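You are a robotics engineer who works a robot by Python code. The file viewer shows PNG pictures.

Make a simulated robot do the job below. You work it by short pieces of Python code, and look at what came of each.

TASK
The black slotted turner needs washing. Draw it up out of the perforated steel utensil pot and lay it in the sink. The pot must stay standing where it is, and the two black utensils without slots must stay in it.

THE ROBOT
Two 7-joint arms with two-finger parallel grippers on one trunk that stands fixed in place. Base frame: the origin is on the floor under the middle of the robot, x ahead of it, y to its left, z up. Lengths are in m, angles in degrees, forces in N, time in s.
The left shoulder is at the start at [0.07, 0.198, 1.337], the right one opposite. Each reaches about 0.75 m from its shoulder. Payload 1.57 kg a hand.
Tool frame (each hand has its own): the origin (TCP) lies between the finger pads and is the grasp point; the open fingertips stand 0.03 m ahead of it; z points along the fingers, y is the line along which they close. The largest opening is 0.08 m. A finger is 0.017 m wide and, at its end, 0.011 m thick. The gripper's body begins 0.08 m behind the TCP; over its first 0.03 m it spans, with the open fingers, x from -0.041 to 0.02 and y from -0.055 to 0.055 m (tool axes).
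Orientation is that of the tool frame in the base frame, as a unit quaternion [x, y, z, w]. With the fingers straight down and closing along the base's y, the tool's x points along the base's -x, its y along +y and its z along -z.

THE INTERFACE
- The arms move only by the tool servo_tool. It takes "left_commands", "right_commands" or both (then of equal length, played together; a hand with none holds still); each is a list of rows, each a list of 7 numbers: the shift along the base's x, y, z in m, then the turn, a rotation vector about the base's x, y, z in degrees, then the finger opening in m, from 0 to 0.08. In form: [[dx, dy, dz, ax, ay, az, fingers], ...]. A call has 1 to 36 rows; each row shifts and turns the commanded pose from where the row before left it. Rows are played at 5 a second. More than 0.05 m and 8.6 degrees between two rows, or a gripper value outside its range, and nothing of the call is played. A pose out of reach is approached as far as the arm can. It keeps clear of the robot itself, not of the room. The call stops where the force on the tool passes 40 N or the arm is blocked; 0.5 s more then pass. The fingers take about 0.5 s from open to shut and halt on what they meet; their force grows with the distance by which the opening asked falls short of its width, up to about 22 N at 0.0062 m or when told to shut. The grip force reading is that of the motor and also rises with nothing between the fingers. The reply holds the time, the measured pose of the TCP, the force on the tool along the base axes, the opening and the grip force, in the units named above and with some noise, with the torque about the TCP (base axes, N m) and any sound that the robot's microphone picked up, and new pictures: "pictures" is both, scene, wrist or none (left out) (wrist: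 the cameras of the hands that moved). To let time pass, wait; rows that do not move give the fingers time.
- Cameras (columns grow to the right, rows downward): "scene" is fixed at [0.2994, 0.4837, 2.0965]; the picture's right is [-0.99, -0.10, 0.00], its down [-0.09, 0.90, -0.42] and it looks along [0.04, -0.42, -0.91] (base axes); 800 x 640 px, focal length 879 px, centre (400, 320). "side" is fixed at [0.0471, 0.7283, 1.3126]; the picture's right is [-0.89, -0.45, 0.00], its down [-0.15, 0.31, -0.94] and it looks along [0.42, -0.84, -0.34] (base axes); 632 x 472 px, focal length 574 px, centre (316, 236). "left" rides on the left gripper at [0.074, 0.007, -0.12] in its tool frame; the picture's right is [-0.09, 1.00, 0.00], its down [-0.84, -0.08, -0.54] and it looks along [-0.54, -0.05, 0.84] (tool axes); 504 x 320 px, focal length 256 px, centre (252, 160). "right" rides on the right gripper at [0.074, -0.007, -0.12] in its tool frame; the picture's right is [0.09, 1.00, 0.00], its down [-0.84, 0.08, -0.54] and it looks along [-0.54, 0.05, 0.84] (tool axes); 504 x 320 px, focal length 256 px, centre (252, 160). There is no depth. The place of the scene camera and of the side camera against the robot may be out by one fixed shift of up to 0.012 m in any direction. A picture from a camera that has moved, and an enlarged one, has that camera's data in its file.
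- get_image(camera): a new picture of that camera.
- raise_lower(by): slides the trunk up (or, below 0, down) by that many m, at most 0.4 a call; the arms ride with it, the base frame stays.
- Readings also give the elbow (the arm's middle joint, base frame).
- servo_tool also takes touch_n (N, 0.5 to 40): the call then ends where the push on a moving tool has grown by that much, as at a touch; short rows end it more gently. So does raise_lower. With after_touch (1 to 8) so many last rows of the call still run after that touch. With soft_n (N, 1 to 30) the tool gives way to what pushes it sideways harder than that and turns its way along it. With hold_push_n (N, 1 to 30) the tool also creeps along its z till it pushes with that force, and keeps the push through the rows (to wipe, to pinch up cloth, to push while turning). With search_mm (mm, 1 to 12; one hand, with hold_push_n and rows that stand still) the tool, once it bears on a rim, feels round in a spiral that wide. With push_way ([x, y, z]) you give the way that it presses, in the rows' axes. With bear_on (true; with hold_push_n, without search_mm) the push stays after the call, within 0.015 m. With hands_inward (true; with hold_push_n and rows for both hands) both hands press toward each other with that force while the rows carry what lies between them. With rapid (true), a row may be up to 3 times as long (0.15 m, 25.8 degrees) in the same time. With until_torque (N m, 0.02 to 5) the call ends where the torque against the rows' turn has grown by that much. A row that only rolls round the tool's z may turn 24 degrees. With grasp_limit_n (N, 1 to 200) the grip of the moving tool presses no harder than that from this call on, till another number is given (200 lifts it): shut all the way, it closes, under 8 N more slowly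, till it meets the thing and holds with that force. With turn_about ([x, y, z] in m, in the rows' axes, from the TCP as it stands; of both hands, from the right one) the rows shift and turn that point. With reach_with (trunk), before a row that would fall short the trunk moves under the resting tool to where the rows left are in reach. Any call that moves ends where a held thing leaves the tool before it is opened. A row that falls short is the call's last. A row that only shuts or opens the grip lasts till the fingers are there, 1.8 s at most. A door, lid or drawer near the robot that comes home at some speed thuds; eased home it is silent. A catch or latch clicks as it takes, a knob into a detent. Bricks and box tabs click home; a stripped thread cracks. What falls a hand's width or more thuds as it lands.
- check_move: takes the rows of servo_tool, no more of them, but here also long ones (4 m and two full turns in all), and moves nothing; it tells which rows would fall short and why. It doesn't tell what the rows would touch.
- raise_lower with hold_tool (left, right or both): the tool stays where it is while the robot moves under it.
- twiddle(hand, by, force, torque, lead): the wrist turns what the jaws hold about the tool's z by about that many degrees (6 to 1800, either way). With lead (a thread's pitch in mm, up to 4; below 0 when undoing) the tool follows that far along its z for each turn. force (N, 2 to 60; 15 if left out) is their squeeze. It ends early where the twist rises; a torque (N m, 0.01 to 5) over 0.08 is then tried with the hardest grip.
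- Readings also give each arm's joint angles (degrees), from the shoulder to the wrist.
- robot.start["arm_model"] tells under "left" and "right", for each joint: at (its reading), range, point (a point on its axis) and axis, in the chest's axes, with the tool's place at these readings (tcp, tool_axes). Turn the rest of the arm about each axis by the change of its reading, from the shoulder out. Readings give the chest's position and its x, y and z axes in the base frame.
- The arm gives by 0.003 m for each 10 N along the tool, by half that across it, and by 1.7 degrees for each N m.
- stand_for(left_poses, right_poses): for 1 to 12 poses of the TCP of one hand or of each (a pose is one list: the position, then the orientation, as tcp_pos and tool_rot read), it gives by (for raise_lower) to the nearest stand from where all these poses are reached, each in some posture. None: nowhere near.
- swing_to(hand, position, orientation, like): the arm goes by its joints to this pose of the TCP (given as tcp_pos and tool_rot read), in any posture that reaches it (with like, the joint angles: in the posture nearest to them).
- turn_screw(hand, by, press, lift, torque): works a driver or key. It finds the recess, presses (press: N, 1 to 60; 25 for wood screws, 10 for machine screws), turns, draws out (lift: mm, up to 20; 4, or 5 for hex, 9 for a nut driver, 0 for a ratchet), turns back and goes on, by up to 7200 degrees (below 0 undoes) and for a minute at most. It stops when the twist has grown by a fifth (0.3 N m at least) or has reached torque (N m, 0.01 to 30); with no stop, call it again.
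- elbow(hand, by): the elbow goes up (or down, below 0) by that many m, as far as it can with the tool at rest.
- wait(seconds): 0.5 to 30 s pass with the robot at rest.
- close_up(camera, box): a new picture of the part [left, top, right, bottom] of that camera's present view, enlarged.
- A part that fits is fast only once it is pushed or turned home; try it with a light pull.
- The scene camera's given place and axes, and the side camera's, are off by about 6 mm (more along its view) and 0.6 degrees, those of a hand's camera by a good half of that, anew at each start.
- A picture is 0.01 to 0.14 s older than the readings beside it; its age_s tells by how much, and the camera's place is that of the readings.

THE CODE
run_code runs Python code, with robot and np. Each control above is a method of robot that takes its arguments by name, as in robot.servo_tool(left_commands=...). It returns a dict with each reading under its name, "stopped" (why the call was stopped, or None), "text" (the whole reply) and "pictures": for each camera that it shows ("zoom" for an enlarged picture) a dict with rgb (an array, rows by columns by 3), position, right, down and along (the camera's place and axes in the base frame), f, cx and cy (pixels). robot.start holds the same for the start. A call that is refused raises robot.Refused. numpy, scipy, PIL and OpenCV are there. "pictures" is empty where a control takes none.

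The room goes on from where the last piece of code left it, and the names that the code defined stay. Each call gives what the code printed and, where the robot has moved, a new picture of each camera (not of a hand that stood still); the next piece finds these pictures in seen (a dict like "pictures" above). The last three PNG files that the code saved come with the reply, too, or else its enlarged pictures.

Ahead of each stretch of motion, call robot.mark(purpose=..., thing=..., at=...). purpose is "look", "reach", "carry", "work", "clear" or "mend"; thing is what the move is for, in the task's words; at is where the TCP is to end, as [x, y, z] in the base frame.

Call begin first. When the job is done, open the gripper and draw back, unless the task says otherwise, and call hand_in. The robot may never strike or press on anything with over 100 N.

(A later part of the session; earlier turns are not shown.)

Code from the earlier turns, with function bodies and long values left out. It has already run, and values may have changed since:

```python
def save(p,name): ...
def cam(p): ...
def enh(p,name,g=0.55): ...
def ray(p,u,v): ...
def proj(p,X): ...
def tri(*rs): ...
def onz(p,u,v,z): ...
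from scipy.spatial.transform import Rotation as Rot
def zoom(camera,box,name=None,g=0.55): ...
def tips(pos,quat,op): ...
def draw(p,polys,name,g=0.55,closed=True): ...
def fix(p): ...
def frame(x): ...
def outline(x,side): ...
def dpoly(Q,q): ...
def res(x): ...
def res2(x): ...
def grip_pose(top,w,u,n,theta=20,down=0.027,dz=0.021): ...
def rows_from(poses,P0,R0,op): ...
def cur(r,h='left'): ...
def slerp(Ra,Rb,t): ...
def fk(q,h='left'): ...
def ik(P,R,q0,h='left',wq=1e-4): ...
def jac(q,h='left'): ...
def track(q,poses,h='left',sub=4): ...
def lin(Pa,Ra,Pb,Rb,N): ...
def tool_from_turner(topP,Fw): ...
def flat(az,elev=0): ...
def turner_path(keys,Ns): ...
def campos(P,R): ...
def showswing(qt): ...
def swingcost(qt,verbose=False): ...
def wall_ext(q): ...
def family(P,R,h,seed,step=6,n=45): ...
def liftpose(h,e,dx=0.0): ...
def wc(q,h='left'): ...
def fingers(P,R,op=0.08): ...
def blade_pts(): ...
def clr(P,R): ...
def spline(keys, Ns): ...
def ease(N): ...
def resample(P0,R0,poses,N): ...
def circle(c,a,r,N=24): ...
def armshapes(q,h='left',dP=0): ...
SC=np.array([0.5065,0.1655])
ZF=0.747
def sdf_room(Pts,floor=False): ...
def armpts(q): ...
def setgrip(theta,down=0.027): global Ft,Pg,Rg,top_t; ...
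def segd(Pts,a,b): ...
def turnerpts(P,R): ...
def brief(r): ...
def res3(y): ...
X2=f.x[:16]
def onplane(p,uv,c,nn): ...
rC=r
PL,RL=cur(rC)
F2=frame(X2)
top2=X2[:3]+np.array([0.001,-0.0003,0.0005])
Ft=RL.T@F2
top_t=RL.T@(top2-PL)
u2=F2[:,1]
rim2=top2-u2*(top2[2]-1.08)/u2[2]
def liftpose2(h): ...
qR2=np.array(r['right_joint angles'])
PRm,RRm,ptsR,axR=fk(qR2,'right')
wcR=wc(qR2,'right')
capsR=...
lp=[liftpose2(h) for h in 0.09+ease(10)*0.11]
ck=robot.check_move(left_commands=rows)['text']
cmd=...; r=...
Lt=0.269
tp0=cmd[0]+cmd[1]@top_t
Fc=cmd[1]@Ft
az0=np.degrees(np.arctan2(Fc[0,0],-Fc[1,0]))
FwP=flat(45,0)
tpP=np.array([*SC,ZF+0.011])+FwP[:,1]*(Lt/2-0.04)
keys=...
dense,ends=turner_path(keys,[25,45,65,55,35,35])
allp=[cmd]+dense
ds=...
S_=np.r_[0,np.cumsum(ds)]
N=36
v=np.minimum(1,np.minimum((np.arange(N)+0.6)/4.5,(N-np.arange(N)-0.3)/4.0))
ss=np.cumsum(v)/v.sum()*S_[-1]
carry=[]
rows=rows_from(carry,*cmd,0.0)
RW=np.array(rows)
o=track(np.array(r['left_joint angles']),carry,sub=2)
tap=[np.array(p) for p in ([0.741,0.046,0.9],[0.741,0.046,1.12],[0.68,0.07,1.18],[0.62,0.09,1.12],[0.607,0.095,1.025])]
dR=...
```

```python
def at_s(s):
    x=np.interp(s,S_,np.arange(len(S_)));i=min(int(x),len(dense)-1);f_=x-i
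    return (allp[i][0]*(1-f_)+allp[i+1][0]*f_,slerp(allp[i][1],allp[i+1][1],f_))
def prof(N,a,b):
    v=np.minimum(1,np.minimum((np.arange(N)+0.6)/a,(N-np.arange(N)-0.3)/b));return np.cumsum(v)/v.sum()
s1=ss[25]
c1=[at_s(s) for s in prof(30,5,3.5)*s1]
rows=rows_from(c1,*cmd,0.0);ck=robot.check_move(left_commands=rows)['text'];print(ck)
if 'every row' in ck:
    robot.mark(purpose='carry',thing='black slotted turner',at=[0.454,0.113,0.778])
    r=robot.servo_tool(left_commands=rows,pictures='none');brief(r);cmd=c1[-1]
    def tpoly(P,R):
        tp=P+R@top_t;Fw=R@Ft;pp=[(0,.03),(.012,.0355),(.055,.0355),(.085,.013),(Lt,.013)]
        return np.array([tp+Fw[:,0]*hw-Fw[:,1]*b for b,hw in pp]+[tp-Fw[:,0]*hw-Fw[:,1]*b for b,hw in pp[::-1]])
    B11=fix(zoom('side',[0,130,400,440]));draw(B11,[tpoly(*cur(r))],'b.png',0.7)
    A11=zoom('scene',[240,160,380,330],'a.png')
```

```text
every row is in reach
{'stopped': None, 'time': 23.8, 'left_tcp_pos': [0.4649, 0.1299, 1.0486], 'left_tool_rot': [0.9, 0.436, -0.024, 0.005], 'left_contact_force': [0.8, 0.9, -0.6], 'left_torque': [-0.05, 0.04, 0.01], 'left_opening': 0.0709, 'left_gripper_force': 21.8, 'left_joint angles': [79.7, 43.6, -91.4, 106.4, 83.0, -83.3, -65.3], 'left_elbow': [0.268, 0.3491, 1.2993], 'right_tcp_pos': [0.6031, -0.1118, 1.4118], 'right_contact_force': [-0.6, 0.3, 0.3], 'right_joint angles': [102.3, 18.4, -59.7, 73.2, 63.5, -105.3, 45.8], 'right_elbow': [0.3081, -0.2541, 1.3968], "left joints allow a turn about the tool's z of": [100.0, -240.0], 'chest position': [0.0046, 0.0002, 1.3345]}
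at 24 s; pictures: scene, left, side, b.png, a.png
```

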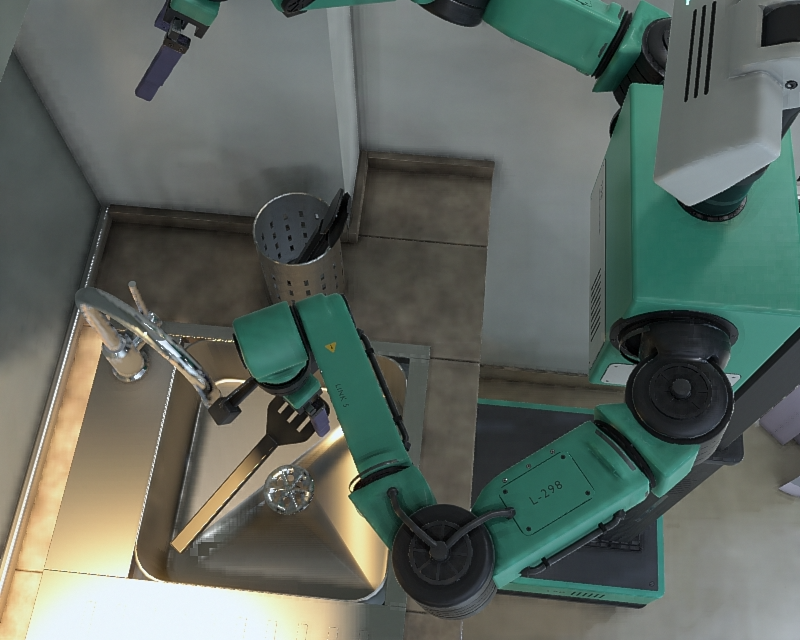

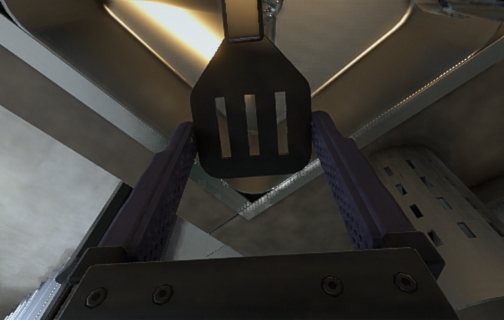

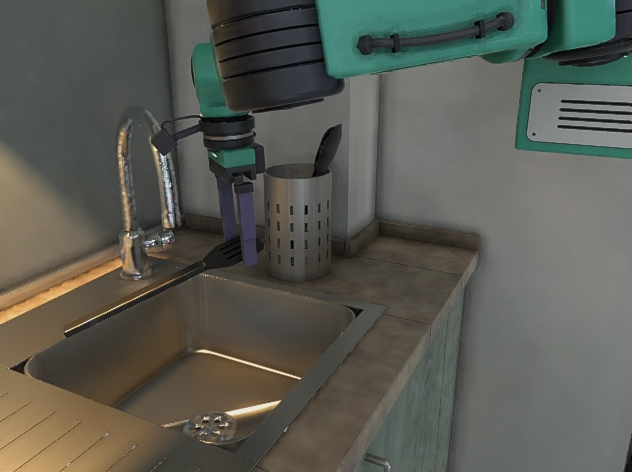

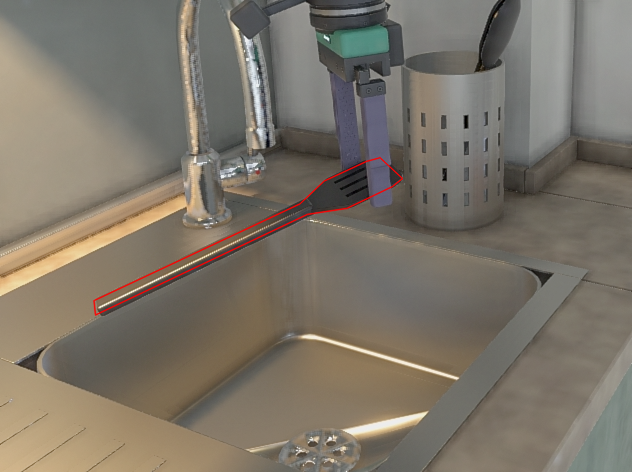

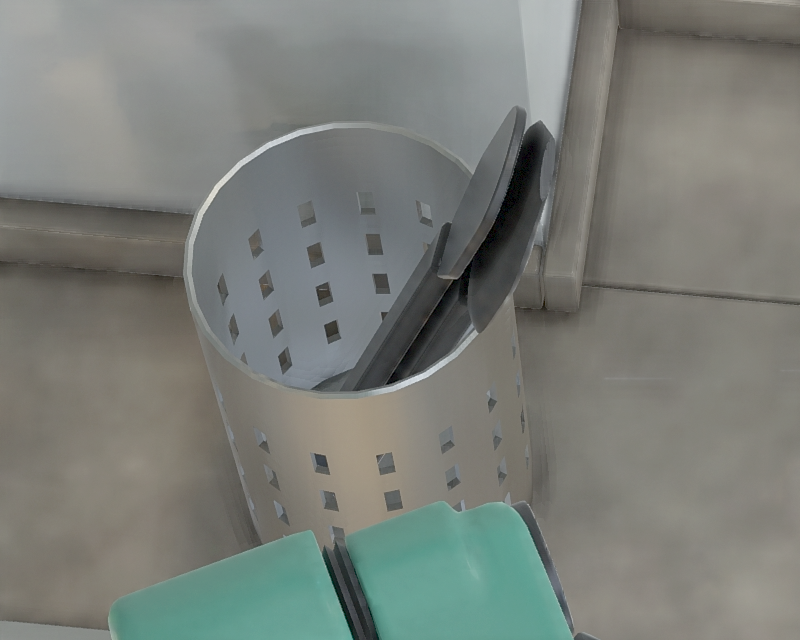

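```python
k0=[*(cmd[0]+cmd[1]@top_t)];Fc=cmd[1]@Ft
k0+=[np.degrees(np.arctan2(Fc[0,0],-Fc[1,0])),np.degrees(np.arcsin(Fc[2,1]))];print(np.round(k0,3))
keys=[k0,[0.443,0.102,0.93,45.5,10],[0.441,0.100,0.778,45,1.5]]
dense,ends=turner_path(keys,[40,60]);allp=[cmd]+dense
ds=[np.linalg.norm(b[0]-a[0]) for a,b in zip(allp[:-1],allp[1:])];S_=np.r_[0,np.cumsum(ds)]
c2=[at_s(s) for s in prof(15,3,6)*S_[-1]]
o=track(np.array(r['left_joint angles']),c2,sub=2)
print([round(sdf_room(np.vstack(armpts(q)+[turnerpts(*p)])).min(),3) for p,(q,e) in zip(c2,o)],c2[-1][0],fingers(*c2[-1],0.071)[:,2].min())
rows=rows_from(c2,*cmd,0.0);ck=robot.check_move(left_commands=rows+[[0,0,-0.03,0,0,0,0]])['text'];print(ck)
if 'every row' in ck:
    robot.mark(purpose='carry',thing='black slotted turner',at=[0.455,0.114,0.778])
    r=robot.servo_tool(left_commands=rows,pictures='none');brief(r);cmd=c2[-1]
    B11=fix(zoom('side',[100,220,460,472]));draw(B11,[tpoly(*cur(r))],'b.png',0.7)
    A11=fix(zoom('scene',[120,300,480,620]));draw(A11,[tpoly(*cur(r))],'a.png',0.8)
```

```text
[ 0.449  0.108  1.036 51.797 17.195]
[np.float64(0.054), np.float64(0.048), np.float64(0.039), np.float64(0.035), np.float64(0.036), np.float64(0.034), np.float64(0.032), np.float64(0.031), np.float64(0.029), np.float64(0.028), np.float64(0.027), np.float64(0.026), np.float64(0.026), np.float64(0.025), np.float64(0.025)] [0.45565795 0.11552909 0.79838701] 0.7669198408578337
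every row is in reach
{'stopped': None, 'time': 27.1, 'left_tcp_pos': [0.4567, 0.1175, 0.7963], 'left_tool_rot': [0.918, 0.38, 0.103, -0.05], 'left_contact_force': [0.3, 0.3, -0.7], 'left_torque': [-0.01, 0.01, 0.0], 'left_opening': 0.0709, 'left_gripper_force': 22.2, 'left_joint angles': [54.1, 18.4, -111.9, 68.8, 48.5, -56.5, -58.9], 'left_elbow': [0.2613, 0.2507, 1.1831], 'right_tcp_pos': [0.6032, -0.1122, 1.4117], 'right_contact_force': [0.1, 0.2, 0.3], 'right_joint angles': [101.8, 18.8, -59.7, 73.9, 63.4, -105.2, 46.1], 'right_elbow': [0.3057, -0.2541, 1.4018], "left joints allow a turn about the tool's z of": [120.0, -270.0], 'chest position': [0.0045, -0.0004, 1.3374]}
at 27 s; pictures: scene, left, side, b.png, a.png
```

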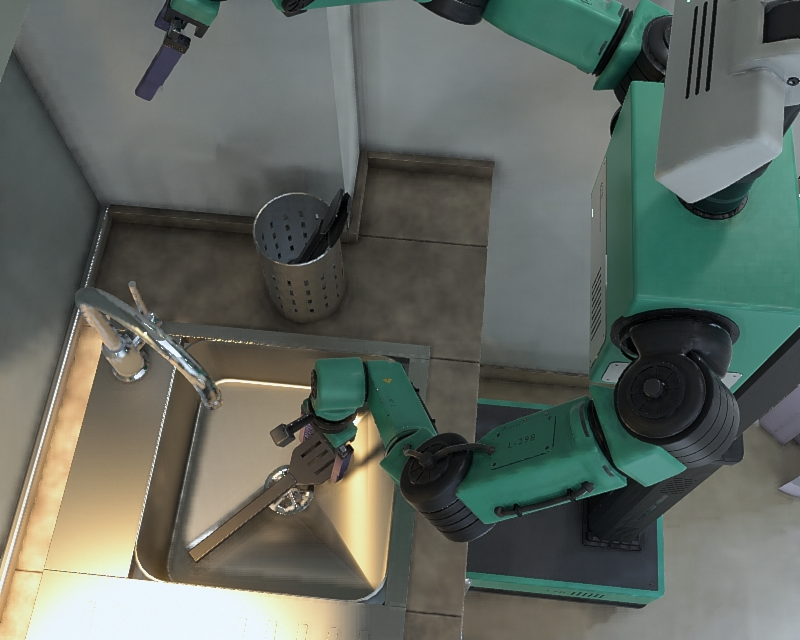

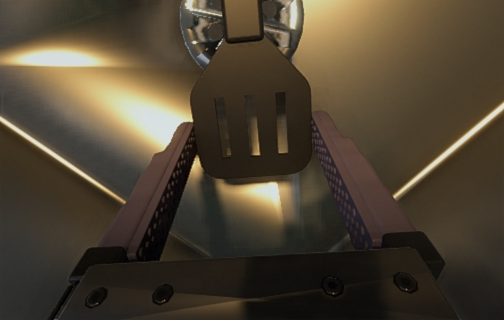

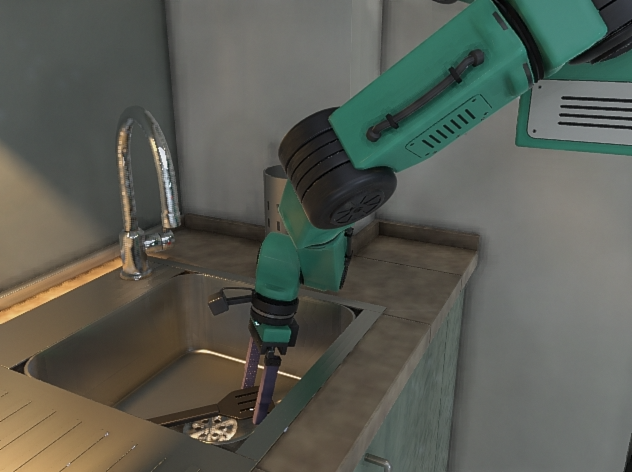

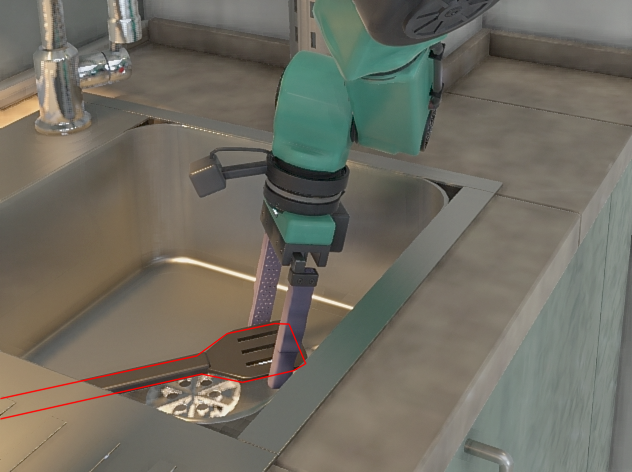

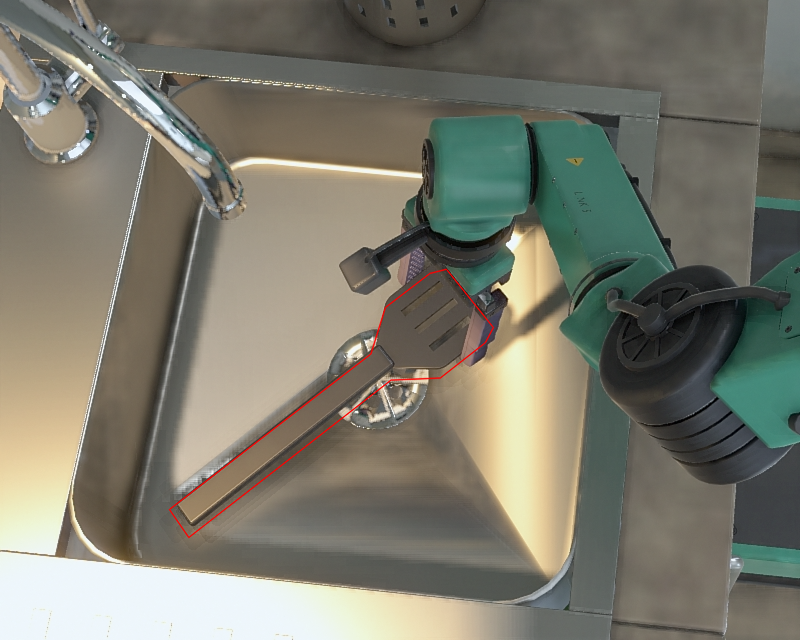

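```python
robot.mark(purpose='carry',thing='black slotted turner',at=[0.456,0.116,0.776])
r=robot.servo_tool(left_commands=[[0,0,-0.003,0,0,0,0.0]]*9,touch_n=2.0,pictures='none');print(r['text'])
print(fingers(*cur(r),0.071)[:,2].min(),turnerpts(*cur(r))[:,2].round(3))
B11=fix(zoom('side',[150,340,330,472],'b.png',0.7));A11=fix(zoom('scene',[160,400,380,590],'a.png',0.8))
```

```text
time: 29.3
left_tcp_pos: [0.4573, 0.1153, 0.778]
left_tool_rot: [0.918, 0.38, 0.105, -0.05]
left_contact_force: [0.5, 0.0, -0.2]
left_torque: [-0.02, -0.05, -0.04]
left_opening: 0.0709
left_gripper_force: 21.7
left_joint angles: [51.4, 14.7, -112.3, 61.3, 48.9, -53.4, -60.4]
left_elbow: [0.2597, 0.2393, 1.1745]
right_tcp_pos: [0.6047, -0.113, 1.4127]
right_tool_rot: [0.001, 0.959, -0.002, 0.282]
right_contact_force: [-0.5, 0.5, 0.9]
right_torque: [-0.01, -0.01, -0.01]
right_opening: 0.08
right_gripper_force: 0.0
right_joint angles: [101.8, 18.7, -59.7, 73.8, 63.4, -105.1, 46.1]
right_elbow: [0.3057, -0.2541, 1.4018]
left joints allow a turn about the tool's z of: [120.0, -270.0]
trunk travel left (down, up): [-0.911, 0.029]
chest position: [0.0049, -0.0006, 1.3374]
chest axes: [[1.0, 0.0, -0.0036], [0.0, 1.0, 0.0002], [0.0036, -0.0002, 1.0]]
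stopped in row 9 (left hand): the force on the tool changed by as much as was asked; the commanded pose now lies on the row's line, as far along as the tool got
0.7462929778573706 [0.758 0.757 0.757 0.757 0.756 0.756 0.756 0.755 0.755 0.754 0.754 0.753 0.752 0.752 0.751 0.751]
at 29 s; pictures: scene, left, side, b.png, a.png
```

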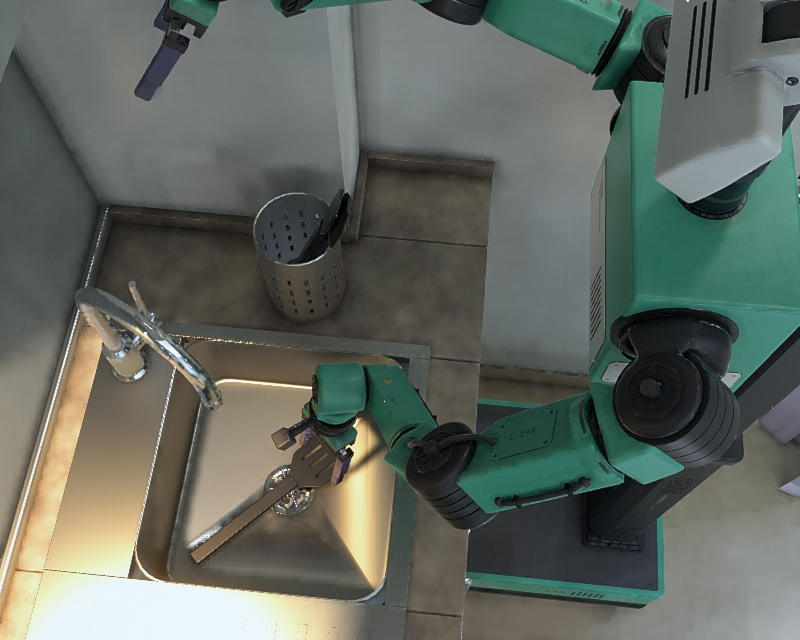

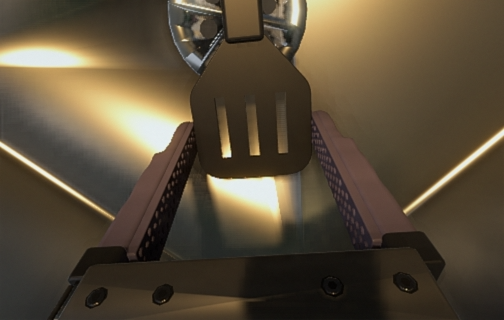

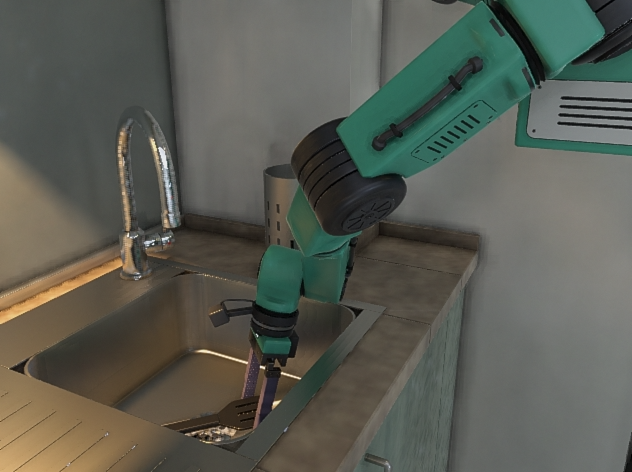

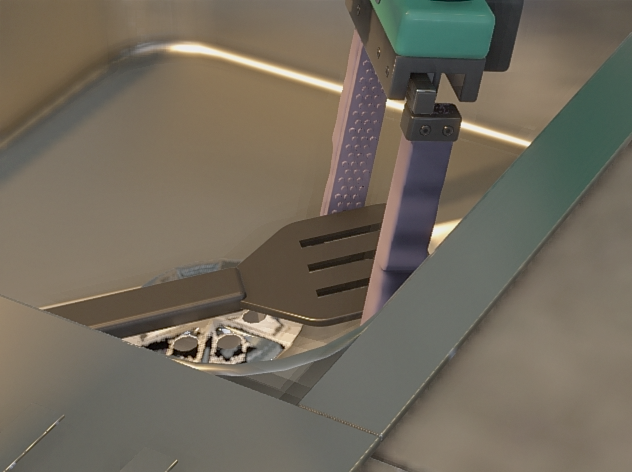

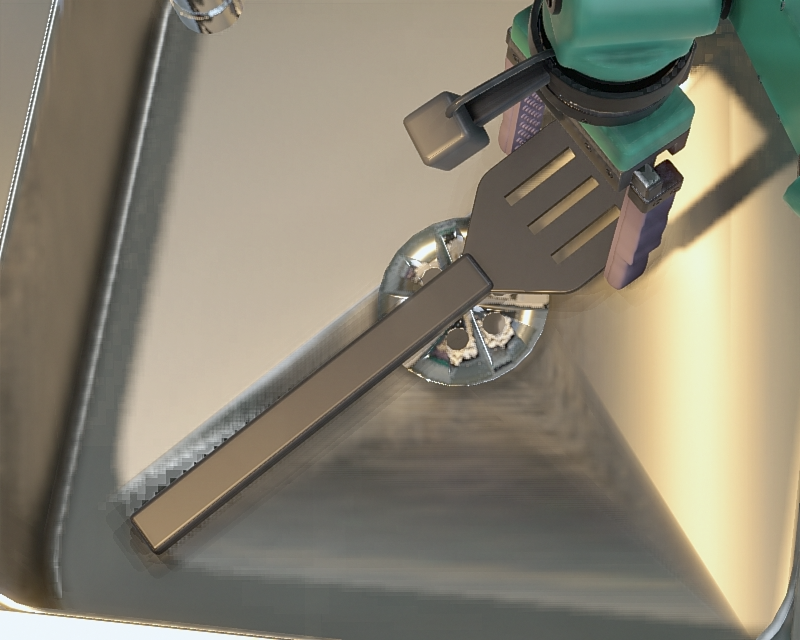

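```python
PL,RL=cur(r)
dz=np.diff(np.r_[0,prof(12,5,3)])
rows=[[0,0,0.0,0,0,0,0.08]]+[[float(-0.02*k),float(0.01*k),float(0.25*k),0,0,0,0.08] for k in dz]
ps=[(PL+np.array([-0.02,0.01,0.25])*s,RL) for s in np.cumsum(dz)]
o=track(np.array(r['left_joint angles']),ps,sub=2)
print([(round(sdf_room(np.vstack(armpts(q))).min(),3),round(segd(np.vstack(armpts(q)),np.array([0.5,-0.106,0.9]),np.array([0.47,-0.106,1.18])).min()-0.06,3)) for q,e in o])
ck=robot.check_move(left_commands=rows)['text'];print(ck)
if 'every row' in ck:
    robot.mark(purpose='clear',thing='black slotted turner',at=[float(v) for v in ps[-1][0]])
    r=robot.servo_tool(left_commands=rows,pictures='none');print(r['text'])
    A12=zoom('scene',[120,330,440,620],'a.png',0.8);A13=zoom('scene',[240,160,380,330],'b.png');B12=zoom('side',[80,100,420,472],'c.png',0.7)
```

```text
[(np.float64(0.033), np.float64(0.086)), (np.float64(0.033), np.float64(0.085)), (np.float64(0.032), np.float64(0.086)), (np.float64(0.035), np.float64(0.086)), (np.float64(0.04), np.float64(0.087)), (np.float64(0.061), np.float64(0.088)), (np.float64(0.067), np.float64(0.089)), (np.float64(0.069), np.float64(0.09)), (np.float64(0.079), np.float64(0.091)), (np.float64(0.095), np.float64(0.091)), (np.float64(0.107), np.float64(0.092)), (np.float64(0.113), np.float64(0.092))]
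every row is in reach
time: 33.3
left_tcp_pos: [0.4347, 0.1259, 1.0274]
left_tool_rot: [0.918, 0.379, 0.105, -0.05]
left_contact_force: [0.0, 0.0, 0.2]
left_torque: [-0.02, -0.02, 0.0]
left_opening: 0.08
left_gripper_force: 0.1
left_joint angles: [75.4, 43.1, -98.4, 119.3, 60.6, -87.6, -55.0]
left_elbow: [0.2639, 0.3485, 1.2853]
right_tcp_pos: [0.603, -0.113, 1.4131]
right_tool_rot: [0.001, 0.959, -0.002, 0.282]
right_contact_force: [-0.4, -0.2, 0.0]
right_torque: [0.01, 0.01, -0.01]
right_opening: 0.08
right_gripper_force: 0.0
right_joint angles: [101.9, 18.7, -59.7, 73.8, 63.4, -105.2, 46.1]
right_elbow: [0.3057, -0.2541, 1.4018]
left joints allow a turn about the tool's z of: [120.0, -250.0]
trunk travel left (down, up): [-0.911, 0.029]
chest position: [0.0043, -0.0001, 1.3372]
chest axes: [[1.0, 0.0, -0.003], [0.0, 1.0, -0.0002], [0.003, 0.0002, 1.0]]
at 33 s; pictures: scene, left, side, a.png, b.png, c.png
```

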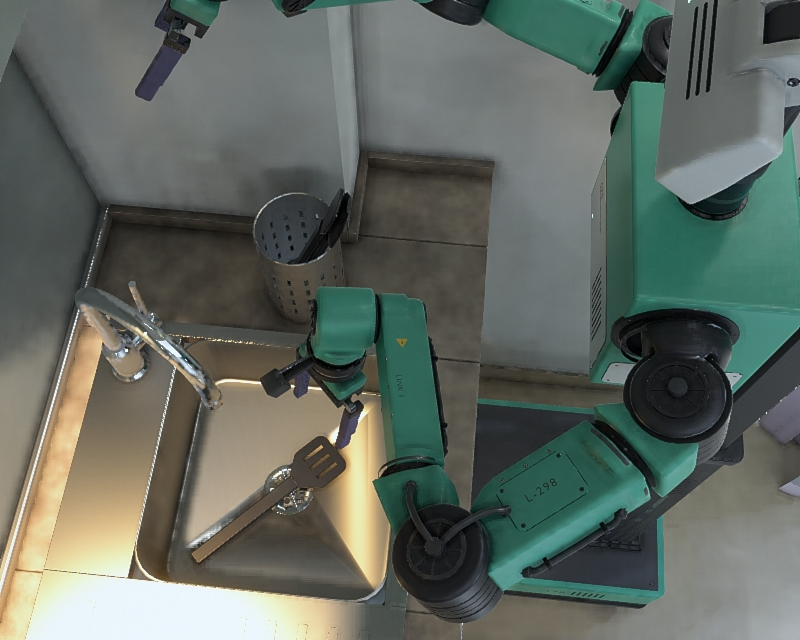

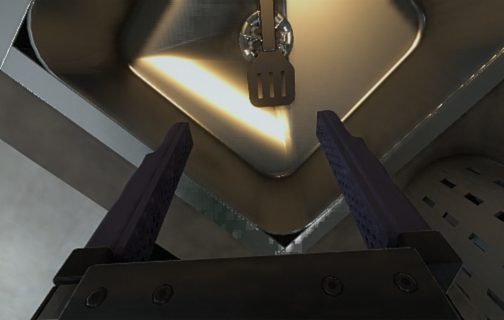

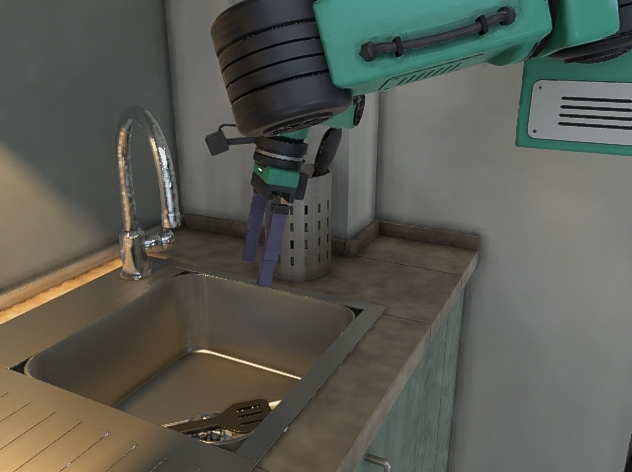

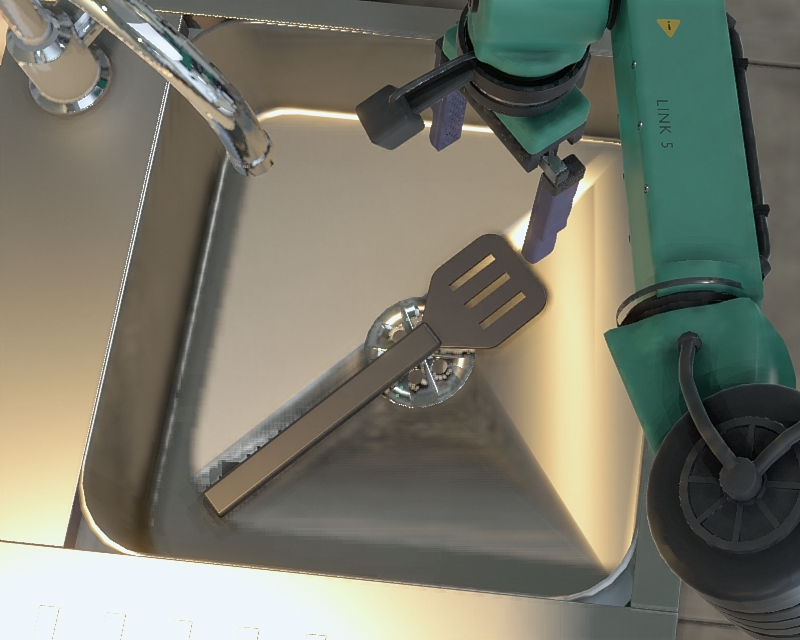

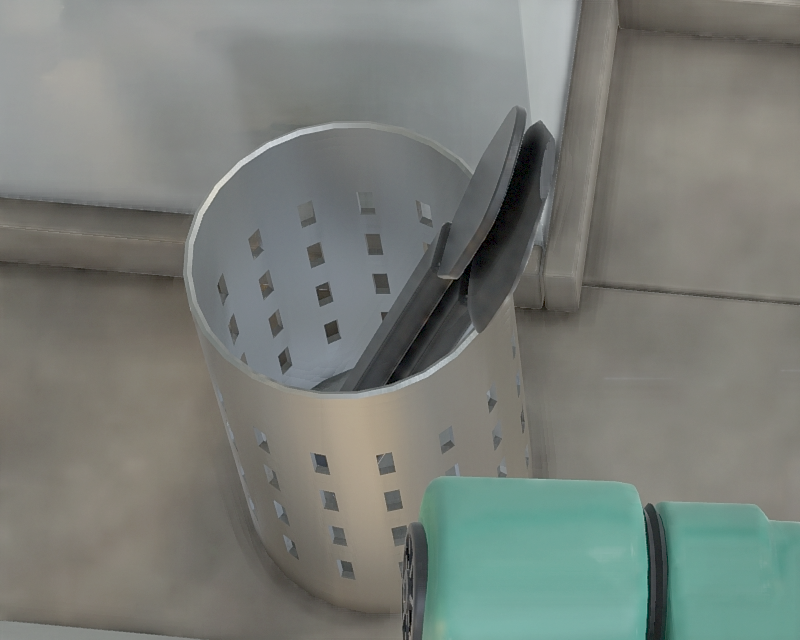

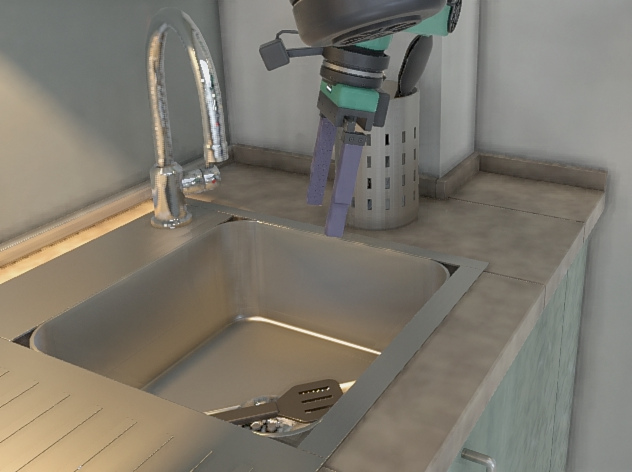

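Request:
hand_in()

```text
Handed in.
```

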